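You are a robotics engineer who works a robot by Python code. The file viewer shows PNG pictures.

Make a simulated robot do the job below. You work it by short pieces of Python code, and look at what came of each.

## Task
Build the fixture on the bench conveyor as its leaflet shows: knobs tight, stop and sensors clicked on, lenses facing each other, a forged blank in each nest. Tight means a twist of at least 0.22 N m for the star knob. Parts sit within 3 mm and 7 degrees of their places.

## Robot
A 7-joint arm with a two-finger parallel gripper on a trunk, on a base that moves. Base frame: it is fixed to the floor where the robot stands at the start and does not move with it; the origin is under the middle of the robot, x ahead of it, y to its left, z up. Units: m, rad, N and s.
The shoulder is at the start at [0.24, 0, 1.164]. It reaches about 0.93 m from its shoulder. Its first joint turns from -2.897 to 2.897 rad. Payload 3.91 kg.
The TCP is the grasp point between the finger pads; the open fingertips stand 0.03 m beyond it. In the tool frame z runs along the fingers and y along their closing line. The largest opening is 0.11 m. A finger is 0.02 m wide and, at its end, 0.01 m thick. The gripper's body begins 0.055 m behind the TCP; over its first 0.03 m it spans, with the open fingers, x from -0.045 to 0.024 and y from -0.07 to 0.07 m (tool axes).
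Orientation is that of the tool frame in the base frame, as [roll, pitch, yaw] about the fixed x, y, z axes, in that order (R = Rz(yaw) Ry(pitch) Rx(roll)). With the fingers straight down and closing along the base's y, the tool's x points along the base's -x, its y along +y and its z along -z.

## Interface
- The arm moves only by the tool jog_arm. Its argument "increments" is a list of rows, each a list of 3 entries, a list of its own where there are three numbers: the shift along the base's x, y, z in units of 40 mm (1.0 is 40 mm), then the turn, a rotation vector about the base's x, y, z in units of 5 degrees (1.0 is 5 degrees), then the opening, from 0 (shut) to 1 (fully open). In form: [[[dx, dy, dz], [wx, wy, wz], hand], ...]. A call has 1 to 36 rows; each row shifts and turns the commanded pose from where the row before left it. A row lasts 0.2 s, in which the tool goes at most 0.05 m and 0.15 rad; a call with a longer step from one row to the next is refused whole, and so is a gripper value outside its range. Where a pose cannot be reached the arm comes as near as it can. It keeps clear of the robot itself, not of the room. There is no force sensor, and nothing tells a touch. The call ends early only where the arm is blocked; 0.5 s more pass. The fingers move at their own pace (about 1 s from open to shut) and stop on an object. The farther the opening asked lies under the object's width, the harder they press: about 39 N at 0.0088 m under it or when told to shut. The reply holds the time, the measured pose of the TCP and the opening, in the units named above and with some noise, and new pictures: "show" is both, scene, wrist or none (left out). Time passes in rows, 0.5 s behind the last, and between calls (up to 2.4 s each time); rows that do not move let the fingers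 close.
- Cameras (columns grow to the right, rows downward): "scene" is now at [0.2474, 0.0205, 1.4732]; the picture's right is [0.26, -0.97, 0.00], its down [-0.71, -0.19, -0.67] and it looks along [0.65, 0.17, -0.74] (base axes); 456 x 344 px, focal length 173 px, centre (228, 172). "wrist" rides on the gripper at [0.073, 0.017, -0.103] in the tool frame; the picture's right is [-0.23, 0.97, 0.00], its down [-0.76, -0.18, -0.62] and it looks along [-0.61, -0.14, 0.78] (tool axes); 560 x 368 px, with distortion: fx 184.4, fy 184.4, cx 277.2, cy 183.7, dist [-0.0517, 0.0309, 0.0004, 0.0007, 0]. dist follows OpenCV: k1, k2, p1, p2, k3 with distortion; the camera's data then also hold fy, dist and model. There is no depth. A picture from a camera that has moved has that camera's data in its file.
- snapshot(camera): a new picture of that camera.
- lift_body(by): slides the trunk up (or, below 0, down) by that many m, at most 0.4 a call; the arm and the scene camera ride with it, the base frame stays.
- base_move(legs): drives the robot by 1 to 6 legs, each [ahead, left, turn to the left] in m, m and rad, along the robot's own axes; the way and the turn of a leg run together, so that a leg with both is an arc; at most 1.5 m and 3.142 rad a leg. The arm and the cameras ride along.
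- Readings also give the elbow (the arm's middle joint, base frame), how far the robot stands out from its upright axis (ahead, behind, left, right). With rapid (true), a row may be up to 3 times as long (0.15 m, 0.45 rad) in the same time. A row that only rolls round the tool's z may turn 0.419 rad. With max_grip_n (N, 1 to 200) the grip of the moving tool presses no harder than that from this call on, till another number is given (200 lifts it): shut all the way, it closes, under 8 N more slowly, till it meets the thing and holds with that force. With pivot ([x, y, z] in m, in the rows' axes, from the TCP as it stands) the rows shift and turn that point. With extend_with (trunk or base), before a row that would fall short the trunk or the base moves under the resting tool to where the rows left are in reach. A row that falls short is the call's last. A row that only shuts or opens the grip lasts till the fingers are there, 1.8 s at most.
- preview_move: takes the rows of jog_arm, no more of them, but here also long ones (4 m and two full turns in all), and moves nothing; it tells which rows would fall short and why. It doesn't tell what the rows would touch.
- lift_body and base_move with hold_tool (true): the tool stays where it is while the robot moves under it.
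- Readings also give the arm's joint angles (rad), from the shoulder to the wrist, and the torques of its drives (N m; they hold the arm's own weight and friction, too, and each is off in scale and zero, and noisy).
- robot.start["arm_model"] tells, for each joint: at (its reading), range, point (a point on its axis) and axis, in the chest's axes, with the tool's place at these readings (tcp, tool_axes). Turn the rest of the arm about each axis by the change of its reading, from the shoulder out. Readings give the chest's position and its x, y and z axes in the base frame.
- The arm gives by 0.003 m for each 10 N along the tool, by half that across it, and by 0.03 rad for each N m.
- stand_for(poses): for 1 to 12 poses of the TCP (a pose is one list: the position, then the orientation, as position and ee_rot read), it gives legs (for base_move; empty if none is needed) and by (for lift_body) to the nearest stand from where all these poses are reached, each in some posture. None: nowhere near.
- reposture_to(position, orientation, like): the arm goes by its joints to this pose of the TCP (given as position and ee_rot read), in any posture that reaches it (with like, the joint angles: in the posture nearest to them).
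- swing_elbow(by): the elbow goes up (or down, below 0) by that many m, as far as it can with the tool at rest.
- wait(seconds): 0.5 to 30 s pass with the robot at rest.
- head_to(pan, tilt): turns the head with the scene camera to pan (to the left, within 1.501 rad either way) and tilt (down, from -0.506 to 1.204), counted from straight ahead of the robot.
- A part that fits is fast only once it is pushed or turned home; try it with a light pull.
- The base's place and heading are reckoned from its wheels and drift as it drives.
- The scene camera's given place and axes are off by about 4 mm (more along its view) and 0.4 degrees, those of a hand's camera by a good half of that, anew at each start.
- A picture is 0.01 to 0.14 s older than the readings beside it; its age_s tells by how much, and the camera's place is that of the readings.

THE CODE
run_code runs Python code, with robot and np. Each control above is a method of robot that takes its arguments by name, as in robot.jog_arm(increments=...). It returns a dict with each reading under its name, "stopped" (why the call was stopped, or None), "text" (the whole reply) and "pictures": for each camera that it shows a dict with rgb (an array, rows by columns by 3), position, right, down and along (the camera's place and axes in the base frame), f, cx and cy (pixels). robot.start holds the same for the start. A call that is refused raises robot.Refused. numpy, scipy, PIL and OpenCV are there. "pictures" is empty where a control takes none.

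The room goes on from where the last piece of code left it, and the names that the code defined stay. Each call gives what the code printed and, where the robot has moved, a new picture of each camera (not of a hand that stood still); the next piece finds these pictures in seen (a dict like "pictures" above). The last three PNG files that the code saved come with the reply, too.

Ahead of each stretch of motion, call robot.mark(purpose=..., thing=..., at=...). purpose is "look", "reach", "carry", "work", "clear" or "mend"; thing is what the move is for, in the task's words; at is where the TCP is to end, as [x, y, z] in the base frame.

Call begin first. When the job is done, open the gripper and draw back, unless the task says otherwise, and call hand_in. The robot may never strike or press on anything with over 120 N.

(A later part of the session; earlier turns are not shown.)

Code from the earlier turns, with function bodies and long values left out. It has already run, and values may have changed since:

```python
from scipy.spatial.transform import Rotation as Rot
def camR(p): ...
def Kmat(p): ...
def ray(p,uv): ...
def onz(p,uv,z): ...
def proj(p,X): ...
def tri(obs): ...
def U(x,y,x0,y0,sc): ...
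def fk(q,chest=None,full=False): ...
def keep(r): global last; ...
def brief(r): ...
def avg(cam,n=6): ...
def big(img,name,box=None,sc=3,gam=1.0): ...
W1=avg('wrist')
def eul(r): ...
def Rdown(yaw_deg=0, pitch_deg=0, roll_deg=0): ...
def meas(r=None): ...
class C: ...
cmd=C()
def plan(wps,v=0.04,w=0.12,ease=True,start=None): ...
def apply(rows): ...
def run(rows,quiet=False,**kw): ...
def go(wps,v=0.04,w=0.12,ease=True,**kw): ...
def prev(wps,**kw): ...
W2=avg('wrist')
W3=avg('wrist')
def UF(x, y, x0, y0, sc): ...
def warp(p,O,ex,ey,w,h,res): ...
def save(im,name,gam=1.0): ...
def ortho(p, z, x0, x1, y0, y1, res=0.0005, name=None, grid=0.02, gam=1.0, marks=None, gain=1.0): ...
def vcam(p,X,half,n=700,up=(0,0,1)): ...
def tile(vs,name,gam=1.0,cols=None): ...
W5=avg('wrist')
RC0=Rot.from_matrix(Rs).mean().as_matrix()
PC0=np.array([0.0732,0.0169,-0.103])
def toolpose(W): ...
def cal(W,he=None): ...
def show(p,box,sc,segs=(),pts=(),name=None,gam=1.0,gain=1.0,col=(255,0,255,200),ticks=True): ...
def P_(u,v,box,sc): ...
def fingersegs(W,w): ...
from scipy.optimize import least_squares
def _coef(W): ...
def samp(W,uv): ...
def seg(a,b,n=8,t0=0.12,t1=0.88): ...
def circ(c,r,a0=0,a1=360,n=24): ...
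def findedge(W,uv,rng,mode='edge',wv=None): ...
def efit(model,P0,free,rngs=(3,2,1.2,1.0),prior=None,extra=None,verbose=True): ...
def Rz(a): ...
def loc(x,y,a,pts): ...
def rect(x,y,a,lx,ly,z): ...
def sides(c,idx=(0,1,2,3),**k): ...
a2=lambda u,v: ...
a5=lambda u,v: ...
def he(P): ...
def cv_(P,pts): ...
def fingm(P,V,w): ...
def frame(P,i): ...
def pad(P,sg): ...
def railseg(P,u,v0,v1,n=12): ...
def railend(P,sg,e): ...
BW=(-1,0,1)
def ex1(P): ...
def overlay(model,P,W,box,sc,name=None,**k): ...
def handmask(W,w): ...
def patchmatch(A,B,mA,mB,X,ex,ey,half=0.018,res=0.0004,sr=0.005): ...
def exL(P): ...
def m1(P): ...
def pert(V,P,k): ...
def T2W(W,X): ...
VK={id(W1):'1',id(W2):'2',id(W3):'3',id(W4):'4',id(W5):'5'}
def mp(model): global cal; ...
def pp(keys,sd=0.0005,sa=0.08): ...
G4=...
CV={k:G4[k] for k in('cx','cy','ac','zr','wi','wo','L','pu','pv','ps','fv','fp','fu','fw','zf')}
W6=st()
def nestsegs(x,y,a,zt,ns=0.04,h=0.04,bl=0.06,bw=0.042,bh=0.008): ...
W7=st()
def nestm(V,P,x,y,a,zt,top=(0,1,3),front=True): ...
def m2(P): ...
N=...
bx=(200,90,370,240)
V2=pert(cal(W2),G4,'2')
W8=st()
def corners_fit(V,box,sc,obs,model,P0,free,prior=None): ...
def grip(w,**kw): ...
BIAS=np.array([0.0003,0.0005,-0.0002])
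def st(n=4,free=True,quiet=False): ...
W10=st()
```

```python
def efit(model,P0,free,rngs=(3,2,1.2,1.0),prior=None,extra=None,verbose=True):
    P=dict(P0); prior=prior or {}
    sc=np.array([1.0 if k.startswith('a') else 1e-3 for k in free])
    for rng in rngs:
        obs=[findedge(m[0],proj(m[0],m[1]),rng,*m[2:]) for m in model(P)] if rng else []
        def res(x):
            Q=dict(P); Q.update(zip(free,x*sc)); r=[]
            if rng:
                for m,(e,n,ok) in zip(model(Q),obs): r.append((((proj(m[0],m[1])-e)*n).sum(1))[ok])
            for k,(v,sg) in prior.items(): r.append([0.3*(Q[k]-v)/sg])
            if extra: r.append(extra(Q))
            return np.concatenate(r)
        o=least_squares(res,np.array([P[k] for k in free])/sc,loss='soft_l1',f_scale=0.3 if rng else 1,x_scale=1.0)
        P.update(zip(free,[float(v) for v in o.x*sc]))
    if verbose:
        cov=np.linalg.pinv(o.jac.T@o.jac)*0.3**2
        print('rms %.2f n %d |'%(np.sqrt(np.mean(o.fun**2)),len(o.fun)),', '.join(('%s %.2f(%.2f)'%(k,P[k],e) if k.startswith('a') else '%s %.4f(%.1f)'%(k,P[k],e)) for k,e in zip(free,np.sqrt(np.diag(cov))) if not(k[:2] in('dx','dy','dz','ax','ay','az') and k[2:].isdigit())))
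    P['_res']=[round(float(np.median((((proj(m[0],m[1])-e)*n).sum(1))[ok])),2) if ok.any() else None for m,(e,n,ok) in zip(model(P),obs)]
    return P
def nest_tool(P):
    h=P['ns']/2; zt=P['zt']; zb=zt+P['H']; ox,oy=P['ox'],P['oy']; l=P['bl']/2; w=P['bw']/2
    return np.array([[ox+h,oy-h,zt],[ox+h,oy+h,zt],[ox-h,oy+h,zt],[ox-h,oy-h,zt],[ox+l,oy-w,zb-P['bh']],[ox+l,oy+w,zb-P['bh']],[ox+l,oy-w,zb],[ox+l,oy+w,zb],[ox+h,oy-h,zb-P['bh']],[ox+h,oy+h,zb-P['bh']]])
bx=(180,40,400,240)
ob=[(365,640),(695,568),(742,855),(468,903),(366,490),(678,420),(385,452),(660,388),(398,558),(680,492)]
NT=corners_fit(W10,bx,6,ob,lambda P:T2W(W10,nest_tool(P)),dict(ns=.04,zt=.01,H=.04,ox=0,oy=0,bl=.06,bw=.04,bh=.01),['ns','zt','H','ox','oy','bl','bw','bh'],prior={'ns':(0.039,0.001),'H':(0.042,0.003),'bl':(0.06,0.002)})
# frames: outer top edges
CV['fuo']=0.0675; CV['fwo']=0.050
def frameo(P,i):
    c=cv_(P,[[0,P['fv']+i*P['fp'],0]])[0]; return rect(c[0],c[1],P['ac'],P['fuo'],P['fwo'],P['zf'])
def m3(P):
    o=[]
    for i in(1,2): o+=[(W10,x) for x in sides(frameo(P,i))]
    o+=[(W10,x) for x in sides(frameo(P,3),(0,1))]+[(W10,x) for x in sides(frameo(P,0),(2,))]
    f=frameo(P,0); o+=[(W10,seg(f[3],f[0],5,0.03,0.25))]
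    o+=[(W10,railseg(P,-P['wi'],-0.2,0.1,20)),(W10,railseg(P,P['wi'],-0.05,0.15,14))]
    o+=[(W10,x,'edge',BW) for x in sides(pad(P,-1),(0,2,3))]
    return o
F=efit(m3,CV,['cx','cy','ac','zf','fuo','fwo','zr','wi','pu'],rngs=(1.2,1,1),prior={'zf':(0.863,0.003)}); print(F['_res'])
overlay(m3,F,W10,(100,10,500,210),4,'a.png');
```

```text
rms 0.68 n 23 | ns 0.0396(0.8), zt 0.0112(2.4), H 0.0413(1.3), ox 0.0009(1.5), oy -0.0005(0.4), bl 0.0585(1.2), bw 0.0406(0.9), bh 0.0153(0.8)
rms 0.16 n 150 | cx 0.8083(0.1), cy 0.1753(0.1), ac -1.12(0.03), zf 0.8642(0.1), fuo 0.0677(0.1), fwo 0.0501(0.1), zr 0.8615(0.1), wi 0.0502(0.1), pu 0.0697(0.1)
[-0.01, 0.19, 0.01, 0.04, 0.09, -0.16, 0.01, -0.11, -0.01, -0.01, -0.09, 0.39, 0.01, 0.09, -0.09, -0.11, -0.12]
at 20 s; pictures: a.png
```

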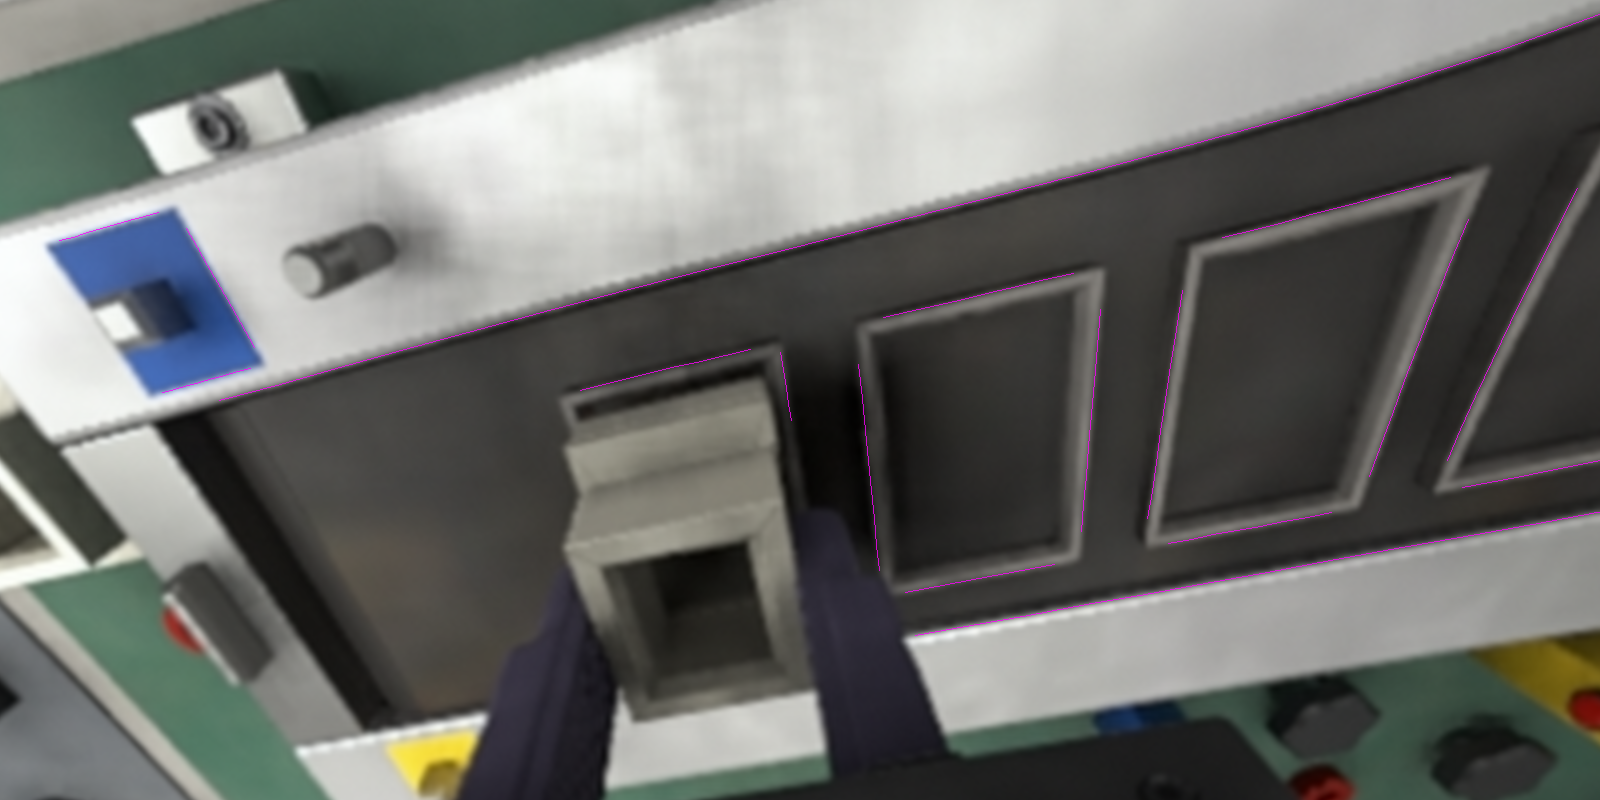

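```python
CV.update({k:F[k] for k in('cx','cy','zf','fuo','fwo','zr')}); CV['ac']=-1.07
go([([0.8076,0.0757,0.920],Rdown(-1.1)),([0.8076,0.0757,0.908],None)],v=0.007)
W11=st(free=False)
def m4(V,frames=(1,2,3),pads=True):
    def f(P):
        o=[]
        for i in frames: o+=[(V,x) for x in sides(frameo(P,i))]
        o+=[(V,railseg(P,-P['wi'],-0.2,0.1,20)),(V,railseg(P,P['wi'],-0.05,0.15,14))]
        if pads: o+=[(V,x,'edge',BW) for x in sides(pad(P,-1),(0,2,3))]
        return o
    return f
def shifted(model):
    def f(P):
        Q=dict(P); Q['zf']=P['zf']+P['oz']; Q['zr']=P['zr']+P['oz']; return model(Q)
    return f
F=efit(shifted(m4(W11)),{**CV,'oz':0},['cx','cy','ac','oz'],rngs=(2,1.2,1,1))
tile([show(W10,(220,80,330,200),7),show(W11,(220,80,330,200),7)],'a.png')
```

```text
t 21.5 pos [0.8079 0.0749 0.9078] err mm [ 0.3 -0.8 -0.2] rot err deg [-0.2   0.23  0.21] open 0.0372
   q [1.461, 1.611, -1.747, 2.267, 1.487, -1.414, 0.824] tq [-0.79, 10.64, 8.61, 0.37, 0.05, -0.02, 0.05] elb [0.5349, -0.1585, 1.1732] chz 1.1654
est [0.808  0.0751 0.9072] cam-cmd [ 0.4 -0.4 -1.3] read-cmd [ 0.3 -0.8 -0.2] rot [-0.16  0.26  0.21]
rms 0.14 n 135 | cx 0.8081(0.0), cy 0.1744(0.0), ac -1.15(0.01), oz -0.0005(0.1)
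at 22 s; pictures: scene, wrist, a.png
```

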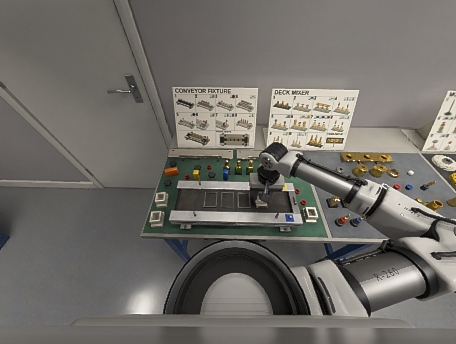

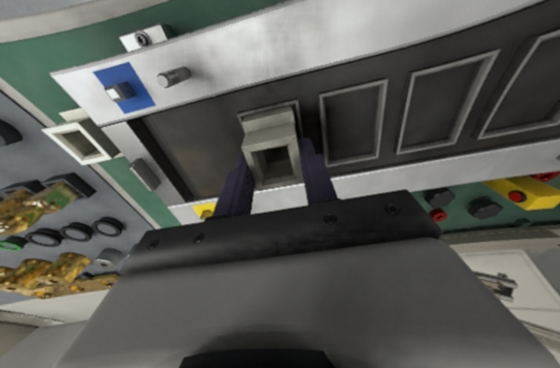

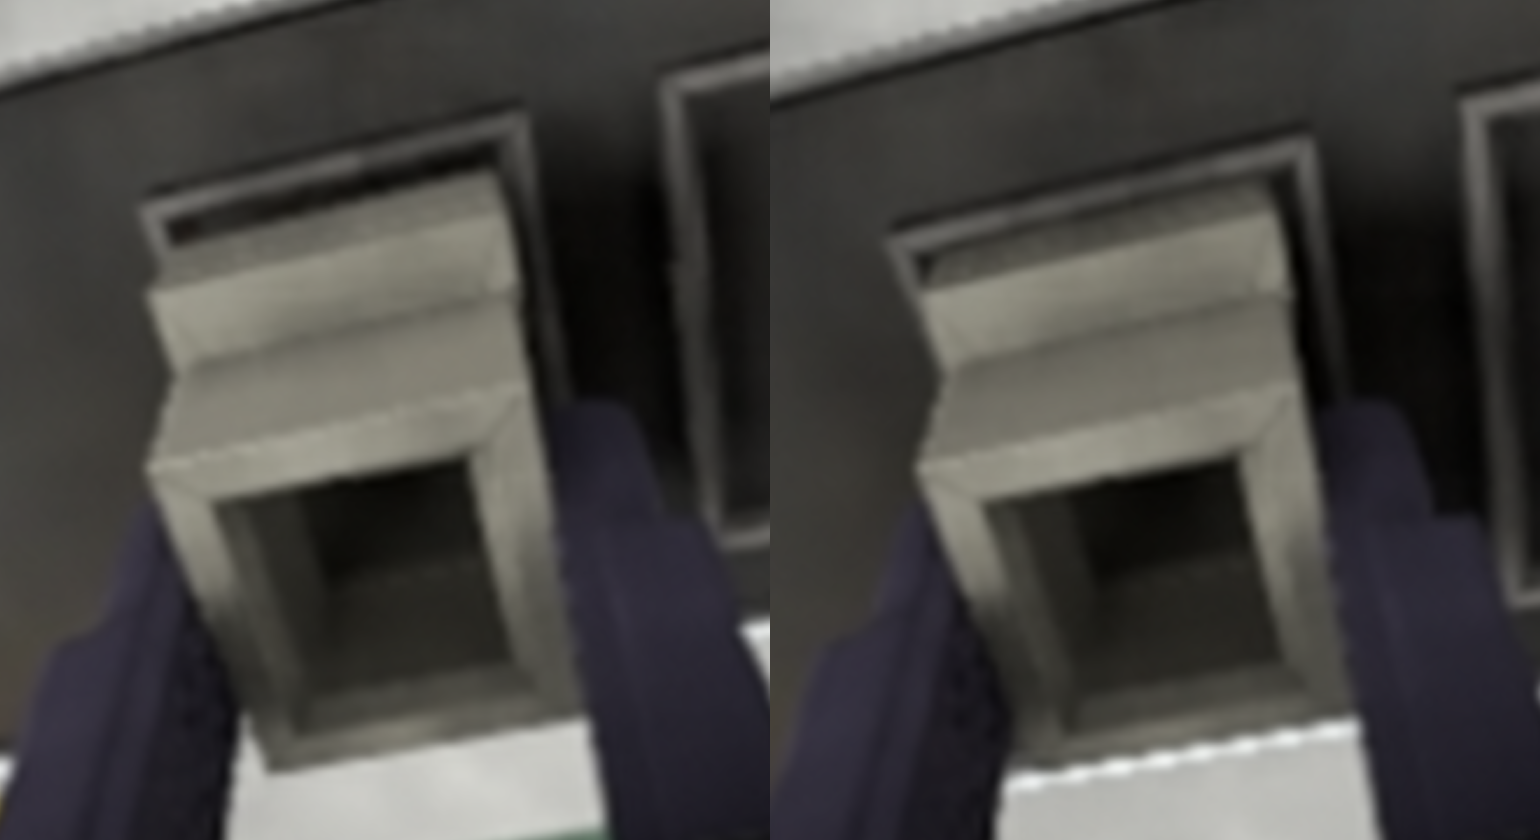

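```python
go([([0.8076,0.0757,0.903],None)],v=0.005)
W12=st(free=False)
F=efit(shifted(m4(W12)),{**CV,'oz':0},['cx','cy','ac','oz'],rngs=(2,1.2,1,1))
print('true tcp',W12['tp']-[F['cx']-CV['cx'],F['cy']-CV['cy'],F['oz']])
tile([show(W11,(220,80,330,200),5),show(W12,(220,80,330,200),5)],'a.png')
```

```text
t 22.0 pos [0.8084 0.0761 0.9074] err mm [0.8 0.4 4.4] rot err deg [0.09 0.17 0.26] open 0.0372
   q [1.461, 1.606, -1.749, 2.264, 1.487, -1.414, 0.82] tq [-1.28, 8.89, 4.63, 0.11, 0.03, 0.09, 0.03] elb [0.5396, -0.1534, 1.1724] chz 1.1668
est [0.8078 0.0763 0.907 ] cam-cmd [-0.3  0.9  3.5] read-cmd [0.8 0.4 4.4] rot [0.1  0.18 0.24]
rms 0.15 n 135 | cx 0.8079(0.0), cy 0.1758(0.0), ac -1.15(0.01), oz 0.0000(0.1)
true tcp [0.8082 0.0757 0.907 ]
at 22 s; pictures: scene, wrist, a.png
```

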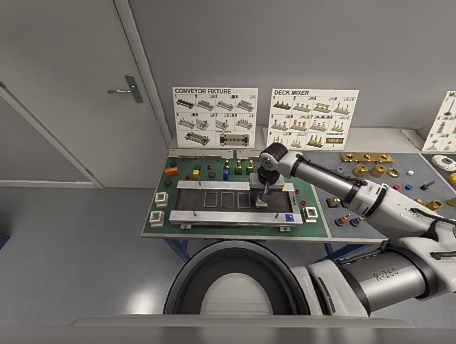

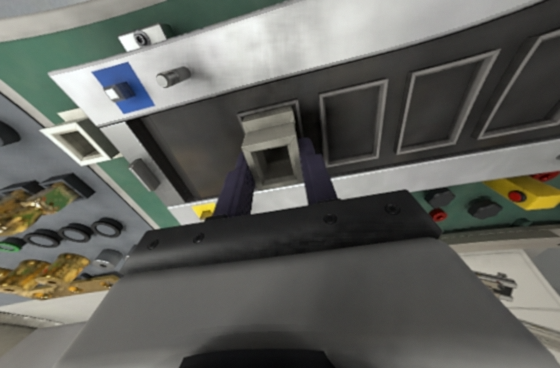

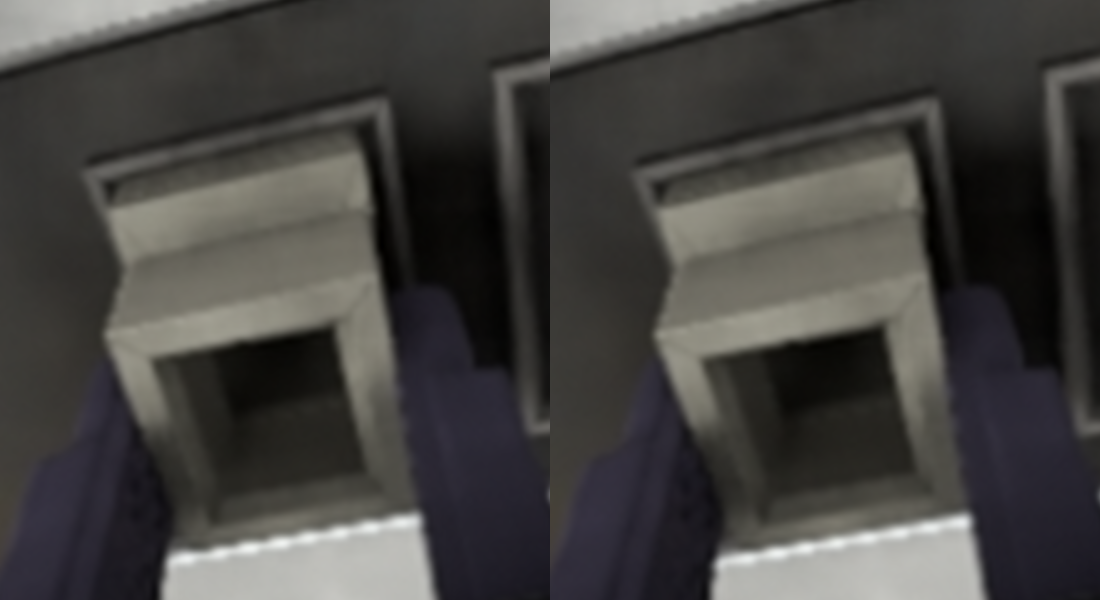

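```python
V1=pert(cal(W1),G4,'1'); V2=pert(cal(W2),G4,'2'); V3=pert(cal(W3),G4,'3'); V5=pert(cal(W5),G4,'5')
I1=ortho(W10,0.842,0.70,0.90,-0.17,-0.05,0.00025,grid=0.01); I2=ortho(V1,0.842,0.70,0.90,0.42,0.54,0.00025,grid=0.01); I3=ortho(V1,0.842,0.70,0.90,-0.17,-0.05,0.00025,grid=0.01)
tile([I1,I3,I2],'a.png')
```

```text
at 22 s; pictures: a.png
```

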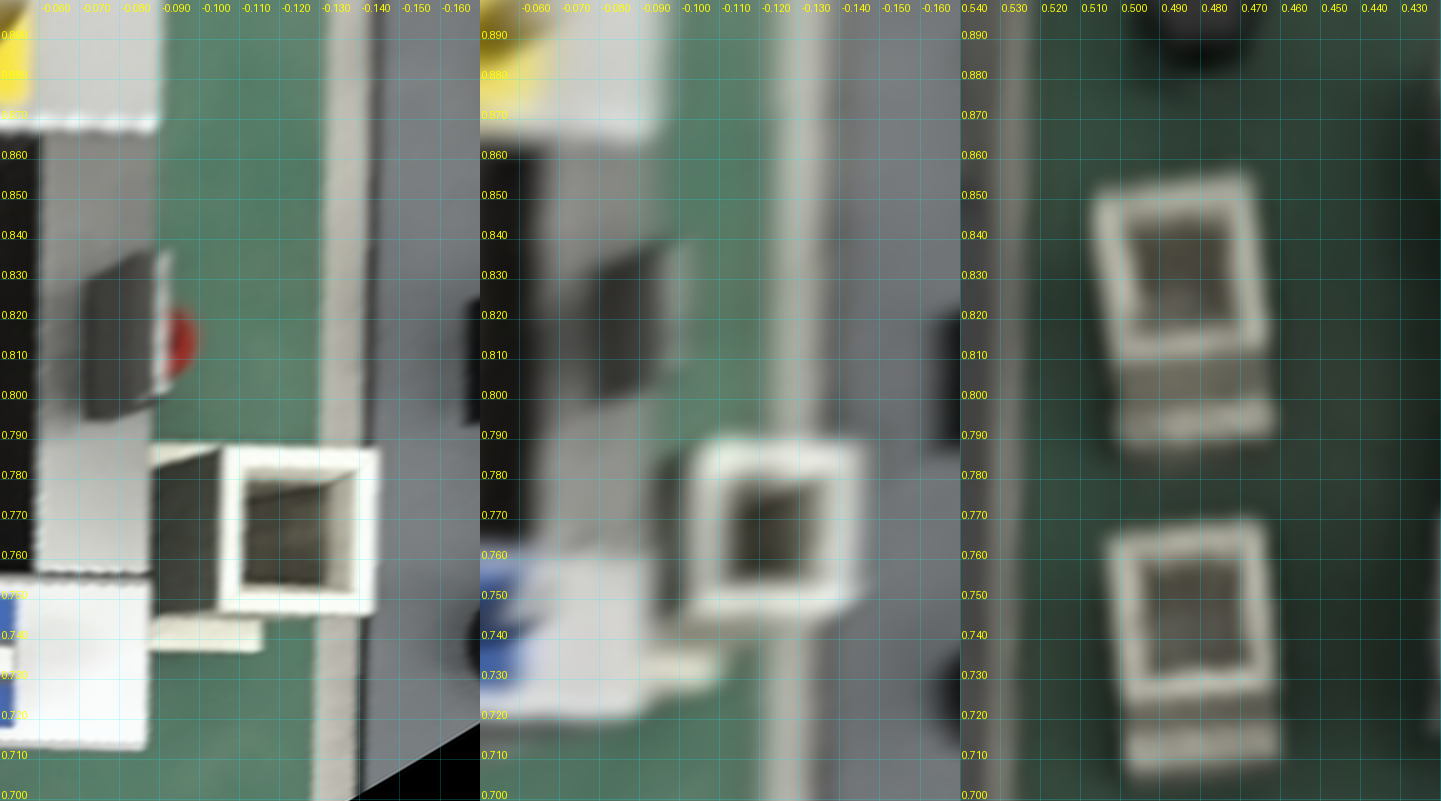

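```python
robot.mark(purpose='clear',thing='nest',at=[0.8076,0.0757,0.95])
rows=plan([([0.8076,0.0757,0.907],None,None)])
run(rows+[[[0,0,0],[0,0,0],0.054/0.11]],quiet=True)
robot.mark(purpose='reach',thing='second nest',at=[0.767,-0.125,0.852])
go([([0.8076,0.0757,0.945],None),([0.80,0.04,0.955],None),([0.770,-0.105,0.935],None),([0.767,-0.125,0.915],None),([0.767,-0.125,0.895],None,None,0.025)])
W13=st()
def topm(V,idx=(0,1,3)):
    return lambda P:[(V,x,'edge',(1,0,0)) for x in sides(rect(P['x'],P['y'],P['a'],P['ns'],P['ns'],P['z']),idx)]
F=efit(topm(W13),dict(x=0.767,y=-0.125,a=-1,ns=0.040,z=0.842),['x','y','a','ns'],rngs=(2.5,1.5,1),prior={'ns':(0.04,0.0003)})
overlay(topm(W13),F,W13,(200,70,400,200),6,'a.png');
```

```text
t 25.1 pos [ 0.7662 -0.1268  0.8958] err mm [-0.8 -1.8  0.8] rot err deg [0.15 0.17 0.26] open 0.054
   q [1.805, 1.583, -1.763, 1.993, 1.504, -1.395, 0.208] tq [-1.16, 12.94, 9.53, 0.49, 0.04, -0.11, 0.13] elb [0.4137, -0.162, 1.1672] chz 1.1708
est [ 0.7668 -0.126   0.8954] cam-cmd [-0.1 -2.2  0.8] read-cmd [-0.8 -1.8  0.8] rot [0.15 0.19 0.3 ]
rms 0.30 n 25 | x 0.7686(0.2), y -0.1229(0.1), a -0.99(0.43), ns 0.0387(0.2)
at 25 s; pictures: scene, wrist, a.png
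```

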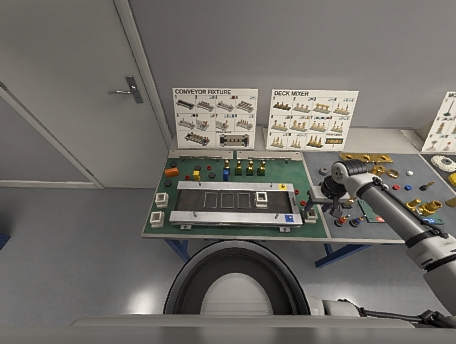

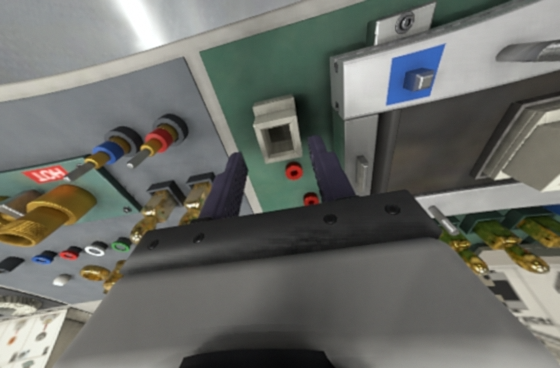

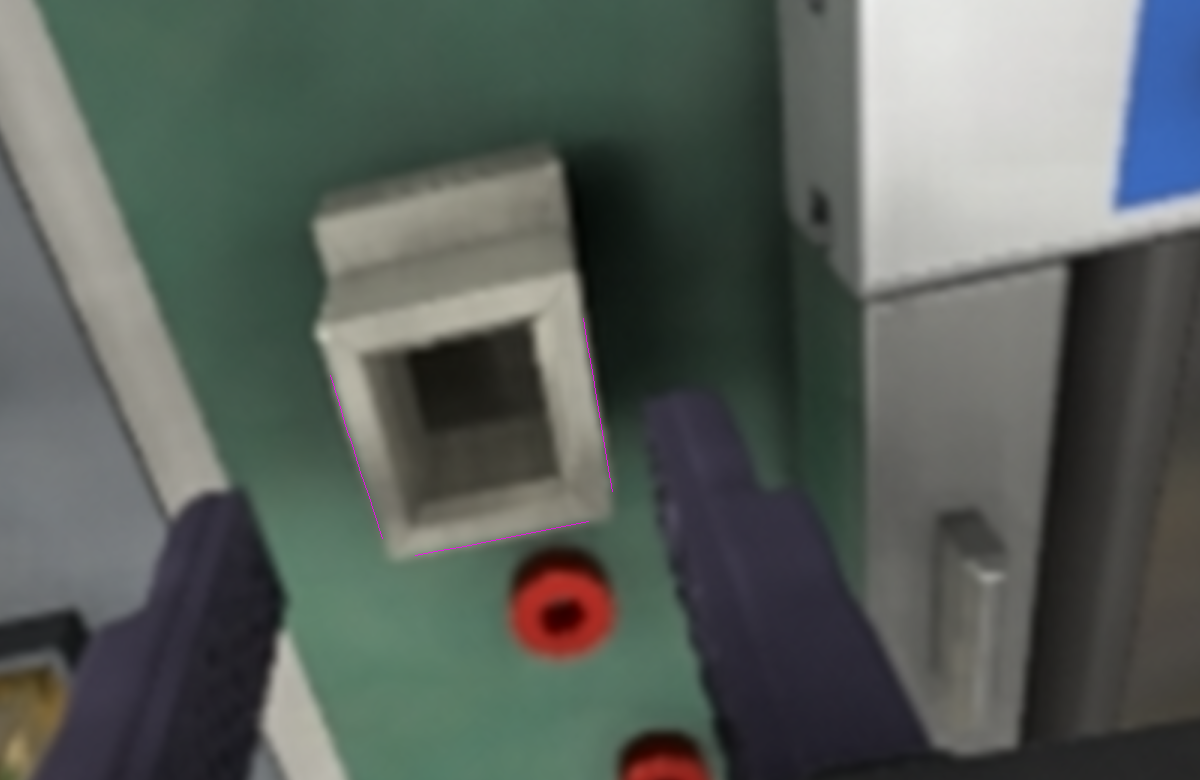

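```python
go([([0.7686,-0.1225,0.875],Rdown(-1.2)),([0.7686,-0.1225,0.852],None)],v=0.02,quiet=True)
W14=st()
F=efit(topm(W14),dict(x=0.7686,y=-0.123,a=-1,ns=0.0385,z=0.842),['x','y','a','z'],rngs=(2.5,1.5,1))
ok=abs(F['x']-0.7686)<0.004 and abs(F['y']+0.123)<0.004 and None not in F['_res']
print(ok)
def fcen(i): return cv_(CV,[[0,CV['fv']+i*CV['fp'],0]])[0][:2]
if ok:
    grip(0.0); W15=st()
    robot.mark(purpose='carry',thing='second nest',at=[*fcen(1),0.907])
    x,y=fcen(1)
    go([([0.7686,-0.123,0.925],None),([0.775,-0.09,0.958],None),([0.795,0.02,0.968],None),([x,y-0.025,0.968],None),([x,y,0.955],None),([x,y,0.925],None,None,0.025)])
    W16=st()
    show(W16,(180,40,400,240),5,[np.vstack([frameo(CV,i),frameo(CV,i)[:1]]) for i in range(4)],name='a.png')
```

```text
est [ 0.7684 -0.1228  0.8517] cam-cmd [-0.6 -0.4 -0.9] read-cmd [-0.3 -1.2  0.2] rot [0.16 0.17 0.38]
rms 0.45 n 23 | x 0.7693(0.5), y -0.1232(0.1), a -1.92(0.47), z 0.8424(0.6)
True
t 27.6 pos [ 0.7692 -0.1217  0.8534] err mm [0.6 0.8 1.4] rot err deg [ 0.15  0.28 -0.15] open 0.037
   q [1.787, 1.517, -1.829, 1.967, 1.422, -1.358, 0.223] tq [-1.61, 11.25, 7.18, 0.53, -0.08, -0.04, 0.05] elb [0.4178, -0.1608, 1.1425] chz 1.171
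est [ 0.7688 -0.1224  0.853 ] cam-cmd [-0.4 -1.2  2.2] read-cmd [0.6 0.8 1.4] rot [ 0.14  0.25 -0.16]
t 31.2 pos [0.8082 0.1407 0.925 ] err mm [ 0.5 -1.2  0. ] rot err deg [ 0.15  0.28 -0.09] open 0.037
   q [1.314, 1.634, -1.7, 2.321, 1.532, -1.433, 1.026] tq [-0.93, 11.19, 8.7, -0.16, 0.09, -0.14, 0.04] elb [0.5894, -0.1426, 1.1807] chz 1.164
est [0.8085 0.1415 0.9247] cam-cmd [ 1.8 -0.7 -0.8] read-cmd [ 0.5 -1.2  0. ] rot [ 0.15  0.2  -0.07]
at 31 s; pictures: scene, wrist, a.png
```

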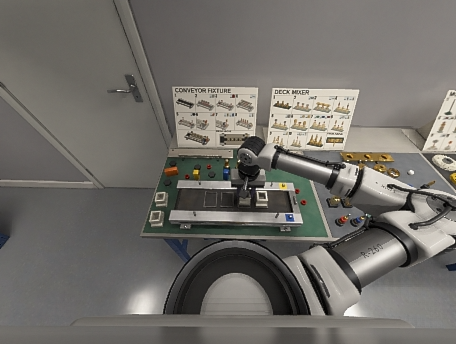

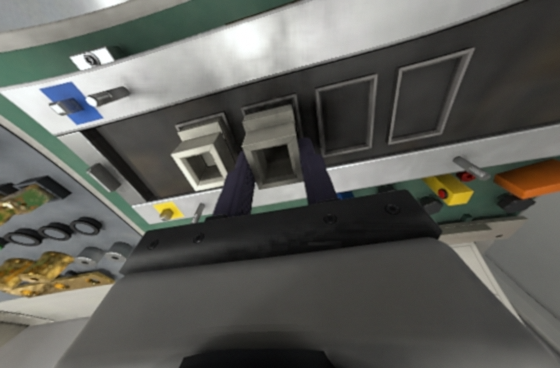

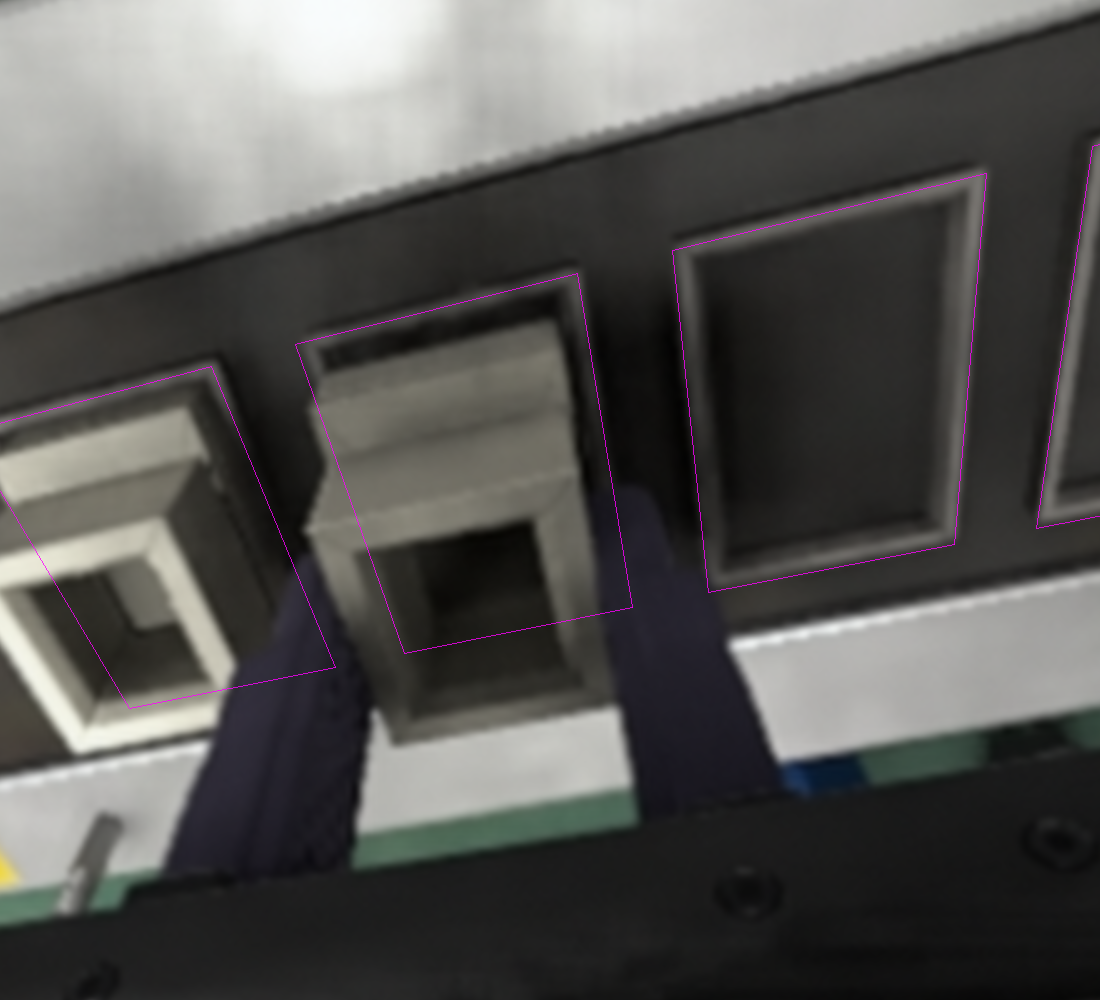

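```python
def convfit(V,frames,vr=(-0.2,0.1),verbose=True,extra_m=None):
    def f(P):
        o=[]
        for i in frames: o+=[(V,x) for x in sides(frameo(P,i))]
        o+=[(V,railseg(P,-P['wi'],vr[0],vr[1],24))]
        return o+(extra_m(P) if extra_m else [])
    F=efit(shifted(f),{**CV,'oz':0},['cx','cy','ac','oz'],rngs=(2,1.2,1,1),verbose=verbose)
    return F
def recen(V,F):
    """view moved so that the conveyor is where CV says"""
    V=dict(V); d=np.array([CV['cx']-F['cx'],CV['cy']-F['cy'],-F['oz']]); Rr=Rz(CV['ac']-F['ac']); c=np.array([F['cx'],F['cy'],0])
    for k in('position','tp'): V[k]=Rr@(V[k]-c)+c+d
    for k in('right','down','along','tR'): V[k]=Rr@V[k]
    return V
def heldnest(V,zt=0.0095):
    def f(P):
        c=T2W(V,nest_tool(P)); return [(V,seg(c[0],c[1])),(V,seg(c[3],c[2],6,0.3,0.85)),(V,seg(c[0],c[3],6,0.1,0.6)),(V,seg(c[1],c[2],6,.1,.7)),(V,seg(c[4],c[5])),(V,seg(c[6],c[7]))]
    return f
ND=dict(ns=.0385,zt=.009,H=.041,ox=0.002,oy=-0.0004,bl=.057,bw=.0395,bh=.015)
for V in (W10,W16):
    H=efit(heldnest(V),ND,['ox','oy','zt','bl','H'],rngs=(1.5,1,1),prior={'H':(0.041,0.001),'bl':(0.058,0.001)}); print(H['_res'])
F=convfit(W16,(2,3)); V=recen(W16,F); print(V['tp'])
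x,y=fcen(0)
T=efit(topm(V,(0,1,2,3)),dict(x=x,y=y,a=-1,ns=0.0385,z=0.897),['x','y','a','z'],rngs=(2,1.5,1)); print(x,y,T['_res'],fcen(1))
tile([overlay(heldnest(W16),H,W16,(220,85,320,195),6),overlay(topm(V,(0,1,2,3)),T,V,(160,100,260,210),6)],'a.png')
```

```text
rms 0.21 n 32 | ox 0.0020(0.3), oy -0.0004(0.1), zt 0.0101(0.5), bl 0.0575(0.7), H 0.0402(1.2)
[0.03, None, -0.0, 0.02, -0.17, 0.17]
rms 0.35 n 37 | ox -0.0011(0.4), oy -0.0005(0.2), zt 0.0126(0.5), bl 0.0624(0.8), H 0.0411(1.0)
[-0.17, 0.02, -0.04, -0.16, -0.2, 0.14]
rms 0.20 n 88 | cx 0.8073(0.1), cy 0.1754(0.1), ac -1.05(0.02), oz -0.0004(0.2)
[0.8095 0.1414 0.9251]
rms 0.11 n 23 | x 0.8047(0.2), y 0.0766(0.4), a -0.96(0.39), z 0.8983(0.6)
0.8064406413376053 0.0758753259382447 [None, 0.01, 0.01, 0.0] [0.8077 0.1419]
at 31 s; pictures: a.png
```

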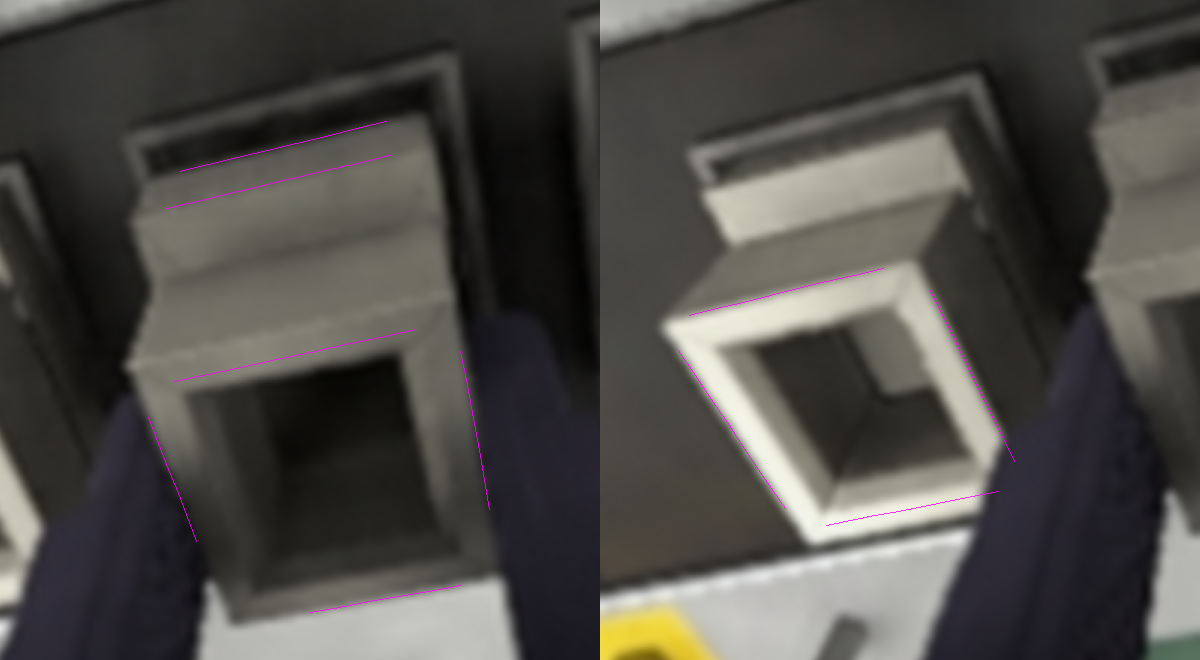

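```python
def release(w,dz=0.0,**k):
    return run(plan([(cmd.p+[0,0,dz],None,None)])+[[[0,0,0],[0,0,0],w/0.11]] if dz else [[[0,0,0],[0,0,0],w/0.11]],quiet=True,**k)
p=cmd.p+[-0.0003,0.0003,0]
go([([p[0],p[1],0.906],None)],v=0.007)
W17=st(free=False)
F=convfit(W17,(2,3)); V=recen(W17,F); print(V['tp'])
if V['tp'][2]<0.9095:
    robot.mark(purpose='clear',thing='second nest',at=[p[0],p[1],0.945])
    release(0.050)
    robot.mark(purpose='reach',thing='third nest',at=[0.833,0.4845,0.852])
    go([([p[0],p[1],0.945],None),([0.812,0.19,0.955],None,0.052),([0.83,0.45,0.935],Rdown(7),0.058),([0.833,0.4845,0.915],Rdown(8)),([0.833,0.4845,0.895],None,None,0.025)])
    W18=st()
    def topm(V,idx=(0,1,3)):
        return lambda P:[(V,x,'edge',(1,0,0)) for x in sides(rect(P['x'],P['y'],P['a'],0.0412,0.0387,P['z']),idx)]
    F=efit(topm(W18),dict(x=0.833,y=0.4845,a=8,z=0.842),['x','y','a'],rngs=(2.5,1.5,1)); print(F['_res'])
    overlay(topm(W18,(0,1,2,3)),F,W18,(200,70,400,200),5,'a.png')
```

```text
t 32.2 pos [0.8074 0.1414 0.9081] err mm [ 0.  -0.8  2.1] rot err deg [ 0.27  0.17 -0.04] open 0.037
   q [1.311, 1.609, -1.742, 2.316, 1.487, -1.419, 1.026] tq [-1.25, 9.19, 5.27, 0.38, 0.11, -0.12, 0.14] elb [0.5867, -0.1428, 1.1691] chz 1.1643
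est [0.8076 0.1414 0.9087] cam-cmd [ 0.4 -0.9  3.3] read-cmd [ 0.  -0.8  2.1] rot [0.24 0.18 0.02]
rms 0.16 n 88 | cx 0.8070(0.0), cy 0.1750(0.1), ac -1.14(0.02), oz -0.0003(0.1)
[0.809  0.1416 0.909 ]
t 36.3 pos [0.8314 0.4857 0.8956] err mm [-1.6  1.2  0.6] rot err deg [0.03 0.   0.06] open 0.0579
   q [0.291, 1.559, -1.719, 1.92, 1.508, -1.436, 1.489] tq [-0.75, 13.2, 9.84, 0.62, 0.15, -0.14, 0.09] elb [0.8176, 0.1287, 1.1512] chz 1.1602
est [0.8327 0.4852 0.8948] cam-cmd [ 0.   0.6 -1.1] read-cmd [-1.6  1.2  0.6] rot [0.01 0.01 0.1 ]
rms 0.17 n 24 | x 0.8323(0.1), y 0.4849(0.1), a 6.85(0.42)
[0.01, 0.18, 0.17]
at 36 s; pictures: scene, wrist, a.png
```

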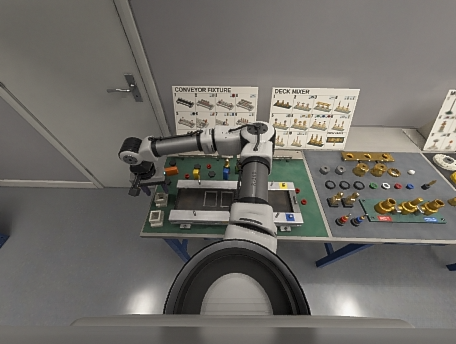

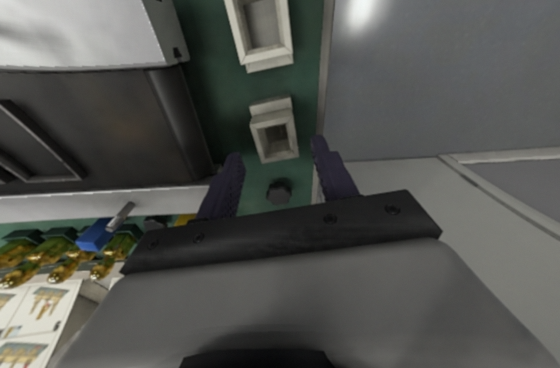

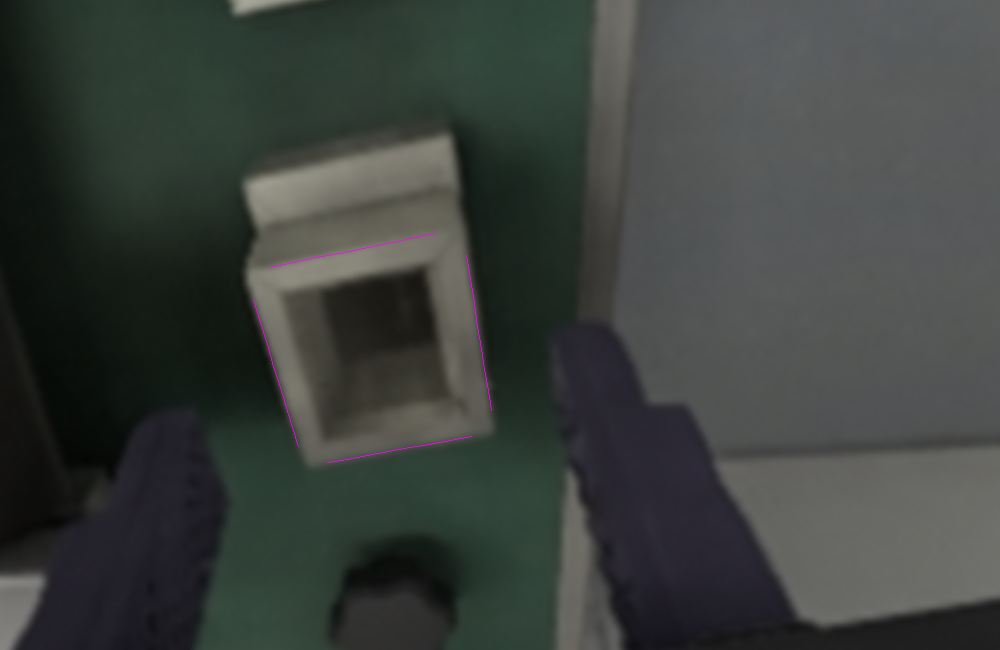

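```python
def nest_tool(P):
    hx=P['nx']/2; h=P['ns']/2; zt=P['zt']; zb=zt+P['H']; ox,oy=P['ox'],P['oy']; l=P['bl']/2; w=P['bw']/2
    return np.array([[ox+hx,oy-h,zt],[ox+hx,oy+h,zt],[ox-hx,oy+h,zt],[ox-hx,oy-h,zt],[ox+l,oy-w,zb-P['bh']],[ox+l,oy+w,zb-P['bh']],[ox+l,oy-w,zb],[ox+l,oy+w,zb]])
def heldnest(V):
    def f(P):
        c=T2W(V,nest_tool(P)); return [(V,seg(c[3],c[2],6,0.3,0.85)),(V,seg(c[0],c[3],6,0.1,0.6)),(V,seg(c[1],c[2],6,.1,.7)),(V,seg(c[4],c[5])),(V,seg(c[6],c[7]))]
    return f
ND=dict(nx=0.0412,ns=.0387,zt=.010,H=.041,ox=0.001,oy=-0.0004,bl=.058,bw=.0395,bh=.015)
ND=efit(heldnest(W10),ND,['ox','oy','bl','bh'],rngs=(1.5,1,1)); print(ND['_res'])
H=efit(heldnest(W16),ND,['ox','oy','zt'],rngs=(1.5,1,1)); print(H['_res'])
def picknest(x,y,a):
    go([([x+0.001,y,0.875],Rdown(a)),([x+0.001,y,0.852],None)],v=0.02,quiet=True)
    W=st()
    F=efit(topm(W),dict(x=x,y=y,a=a,z=0.842),['x','y','a'],rngs=(2.5,1.5,1))
    ok=abs(F['x']-x)<0.003 and abs(F['y']-y)<0.003 and None not in F['_res']
    if ok: grip(0.0)
    return ok and 0.035<last['opening']<0.04
if picknest(0.8323,0.485,6.9):
    x,y=fcen(2); x+=0.001
    robot.mark(purpose='carry',thing='third nest',at=[x,y,0.907])
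    go([([0.833,0.485,0.925],None),([0.828,0.45,0.958],Rdown(5)),([0.815,0.33,0.962],Rdown(0)),([x,y+0.025,0.955],Rdown(-1.15)),([x,y,0.942],None),([x,y,0.925],None,None,0.025)])
    W19=st()
    F=convfit(W19,(3,),vr=(-0.12,0.2)); V=recen(W19,F); print(V['tp'],F['_res'])
    H=efit(heldnest(W19),ND,['ox','oy','zt'],rngs=(1.5,1,1)); print(H['_res'])
    show(V,(180,40,400,240),5,[np.vstack([frameo(CV,i),frameo(CV,i)[:1]]) for i in range(4)]+[m[1] for m in heldnest(V)(H)],name='a.png')
```

```text
rms 0.21 n 34 | ox 0.0011(0.1), oy -0.0003(0.1), bl 0.0593(0.3), bh 0.0157(0.4)
[-0.02, 0.14, -0.16, -0.01, 0.0]
rms 0.29 n 33 | ox 0.0007(0.1), oy -0.0003(0.1), zt 0.0123(0.3)
[-0.12, 0.22, -0.16, -0.05, 0.05]
est [0.8327 0.4851 0.8518] cam-cmd [-1.4 -0.3 -1. ] read-cmd [-0.9  0.1  0.6] rot [-0.   0.   0.2]
rms 0.30 n 23 | x 0.8333(0.1), y 0.4851(0.1), a 6.87(0.39)
t 38.8 pos [0.8323 0.485  0.8528] err mm [-1.   0.   0.8] rot err deg [-0.09 -0.01  0.18] open 0.0368
   q [0.281, 1.506, -1.794, 1.892, 1.436, -1.381, 1.506] tq [-1.16, 13.06, 9.52, 0.73, 0.02, -0.05, 0.08] elb [0.8198, 0.1273, 1.1323] chz 1.1606
t 41.4 pos [0.8088 0.2069 0.9255] err mm [-1.1 -1.1  0.5] rot err deg [ 0.15 -0.06  0.14] open 0.0368
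   q [1.14, 1.618, -1.693, 2.342, 1.518, -1.447, 1.218] tq [-1.6, 10.66, 8.49, 0.11, -0.01, -0.05, 0.12] elb [0.6448, -0.1172, 1.177] chz 1.1629
est [0.8089 0.2073 0.9254] cam-cmd [-2.5 -1.9  1.1] read-cmd [-1.1 -1.1  0.5] rot [ 0.17 -0.09  0.14]
rms 0.17 n 56 | cx 0.8084(0.1), cy 0.1755(0.1), ac -1.18(0.03), oz -0.0000(0.3)
[0.8087 0.2071 0.9254] [-0.0, 0.07, 0.01, -0.01, 0.0]
rms 0.30 n 29 | ox 0.0002(0.1), oy -0.0003(0.1), zt 0.0094(0.3)
[-0.12, 0.08, -0.12, -0.01, 0.09]
at 41 s; pictures: scene, wrist, a.png
```

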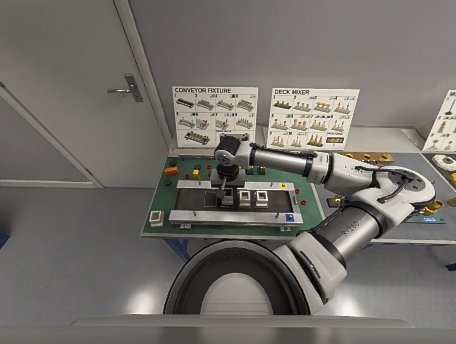

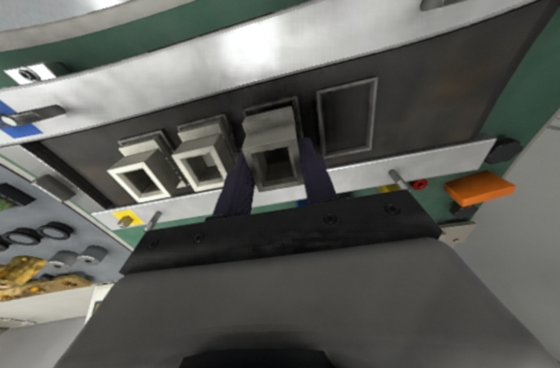

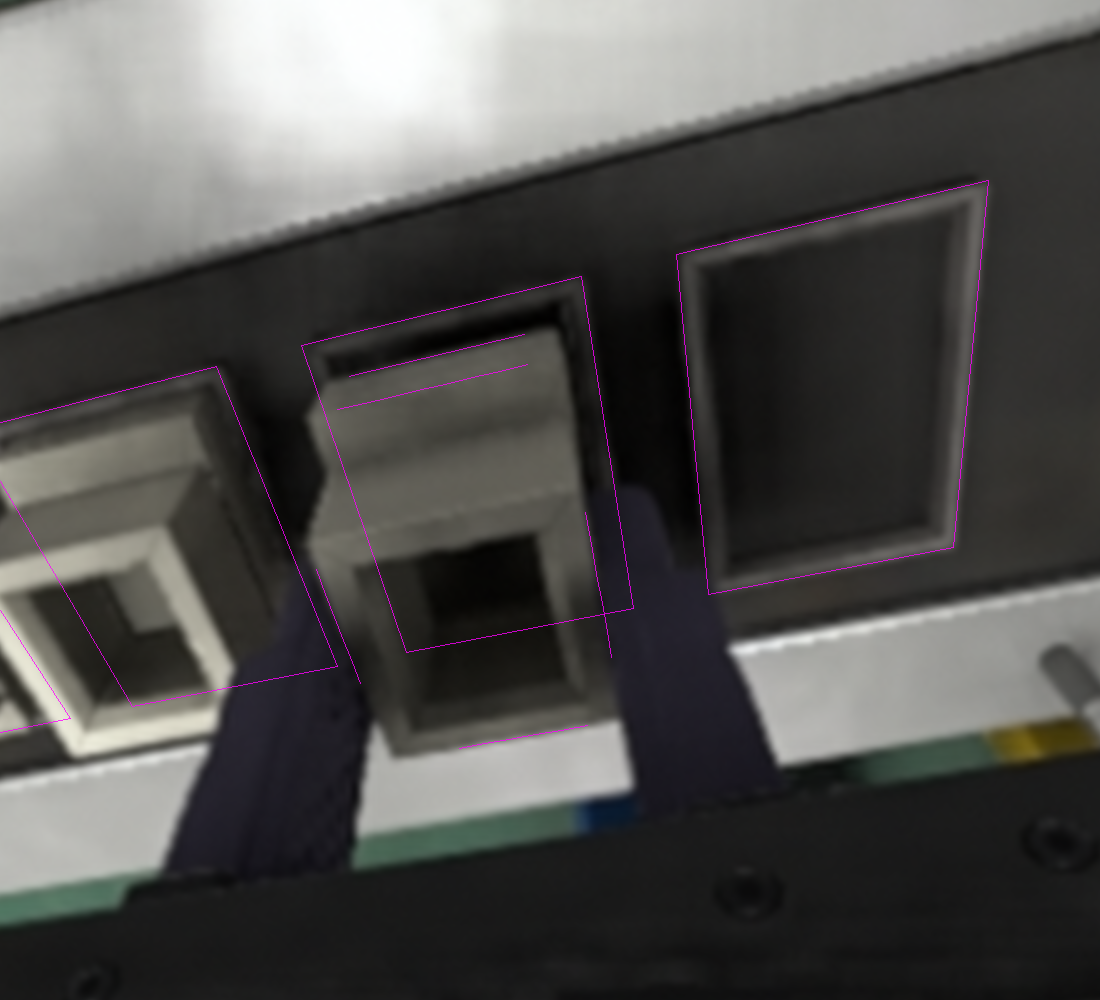

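```python
def placenest(i,V,H,frames,vr):
    c=T2W(V,[H['ox'],H['oy'],0.05]); d=fcen(i)-c[:2]; print('corr mm',d*1e3)
    assert np.abs(d).max()<0.004
    p=cmd.p[:2]+d; zc=0.907+(H['zt']-0.010)*0.7
    go([([*p,0.919],None),([*p,zc-0.002],None)],v=0.007,quiet=True)
    W=st(free=False)
    F=convfit(W,frames,vr); V=recen(W,F); print(V['tp'],zc)
    return V['tp'][2]<zc+0.002,W
ok,W20=placenest(2,V,H,(3,),(-0.12,0.2))
if ok:
    p=cmd.p.copy()
    robot.mark(purpose='clear',thing='third nest',at=[p[0],p[1],0.945])
    release(0.050)
    robot.mark(purpose='reach',thing='fourth nest',at=[0.7475,0.482,0.852])
    go([([p[0],p[1],0.945],None),([0.80,0.25,0.955],None,0.052),([0.755,0.45,0.935],Rdown(3),0.058),([0.7475,0.482,0.915],Rdown(3.5)),([0.7475,0.482,0.895],None,None,0.025)])
    W21=st()
    F=efit(topm(W21),dict(x=0.7475,y=0.482,a=3.5,z=0.842),['x','y','a'],rngs=(2.5,1.5,1)); print(F['_res'])
    if None not in F['_res'] and max(np.abs(F['_res']))<0.4 and picknest(F['x'],F['y'],F['a']):
        x,y=fcen(3); x+=0.001; p=cmd.p.copy()
        robot.mark(purpose='carry',thing='fourth nest',at=[x,y,0.907])
        go([([p[0],p[1],0.925],None),([0.765,0.45,0.958],Rdown(2)),([0.795,0.35,0.962],Rdown(0)),([x,y+0.025,0.955],Rdown(-1.15)),([x,y,0.942],None),([x,y,0.925],None,None,0.025)])
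        W22=st()
        H=efit(heldnest(W22),ND,['ox','oy','zt'],rngs=(1.5,1,1)); print(H['_res'])
        show(W22,(60,0,500,240),3,[np.vstack([frameo(CV,i),frameo(CV,i)[:1]]) for i in range(4)]+[m[1] for m in heldnest(W22)(H)],name='a.png')
```

```text
corr mm [0.2354 1.0134]
est [0.8094 0.2082 0.9071] cam-cmd [-0.8 -1.4  2.1] read-cmd [-0.6 -0.3  2.9] rot [ 0.22 -0.15  0.05]
rms 0.18 n 55 | cx 0.8073(0.1), cy 0.1746(0.1), ac -1.21(0.03), oz 0.0003(0.2)
[0.8103 0.2088 0.9068] 0.9065959382518771
t 45.9 pos [0.7478 0.4819 0.8948] err mm [ 0.3 -0.1 -0.2] rot err deg [-0.21  0.04  0.09] open 0.0581
   q [0.283, 1.553, -1.73, 2.147, 1.471, -1.449, 1.806] tq [-0.73, 11.45, 8.91, 0.86, -0.02, 0.05, 0.07] elb [0.8195, 0.1309, 1.1475] chz 1.1607
est [0.7478 0.4817 0.8946] cam-cmd [ 0.4 -1.4 -0.9] read-cmd [ 0.3 -0.1 -0.2] rot [-0.22  0.06  0.08]
rms 0.27 n 24 | x 0.7476(0.1), y 0.4827(0.1), a 5.60(0.43)
[0.0, 0.3, 0.3]
est [0.7485 0.4832 0.8519] cam-cmd [ 0.1 -0.4 -0.6] read-cmd [-0.7  1.2  0.5] rot [-0.17  0.15  0.07]
rms 0.24 n 24 | x 0.7478(0.1), y 0.4821(0.1), a 4.90(0.40)
t 47.9 pos [0.7473 0.4827 0.8521] err mm [-1.3 -0.   0.1] rot err deg [-0.1   0.11  0.05] open 0.0371
   q [0.272, 1.492, -1.813, 2.114, 1.379, -1.408, 1.766] tq [-1.18, 11.45, 8.86, 1.2, 0.06, -0.05, 0.07] elb [0.8165, 0.1349, 1.124] chz 1.1607
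t 50.4 pos [0.8095 0.2729 0.9248] err mm [-1.6 -1.1 -0.2] rot err deg [ 0.21 -0.    0.08] open 0.0371
   q [0.939, 1.6, -1.667, 2.314, 1.527, -1.478, 1.393] tq [-1.22, 10.28, 8.25, 0.22, -0.06, 0.01, 0.11] elb [0.7055, -0.0727, 1.1665] chz 1.156
est [0.8105 0.2738 0.9248] cam-cmd [-1.  -0.2 -0.2] read-cmd [-1.6 -1.1 -0.2] rot [ 0.2  -0.    0.08]
rms 0.33 n 31 | ox 0.0009(0.1), oy -0.0003(0.1), zt 0.0101(0.3)
[-0.13, 0.11, -0.23, -0.11, 0.14]
at 50 s; pictures: scene, wrist, a.png
```

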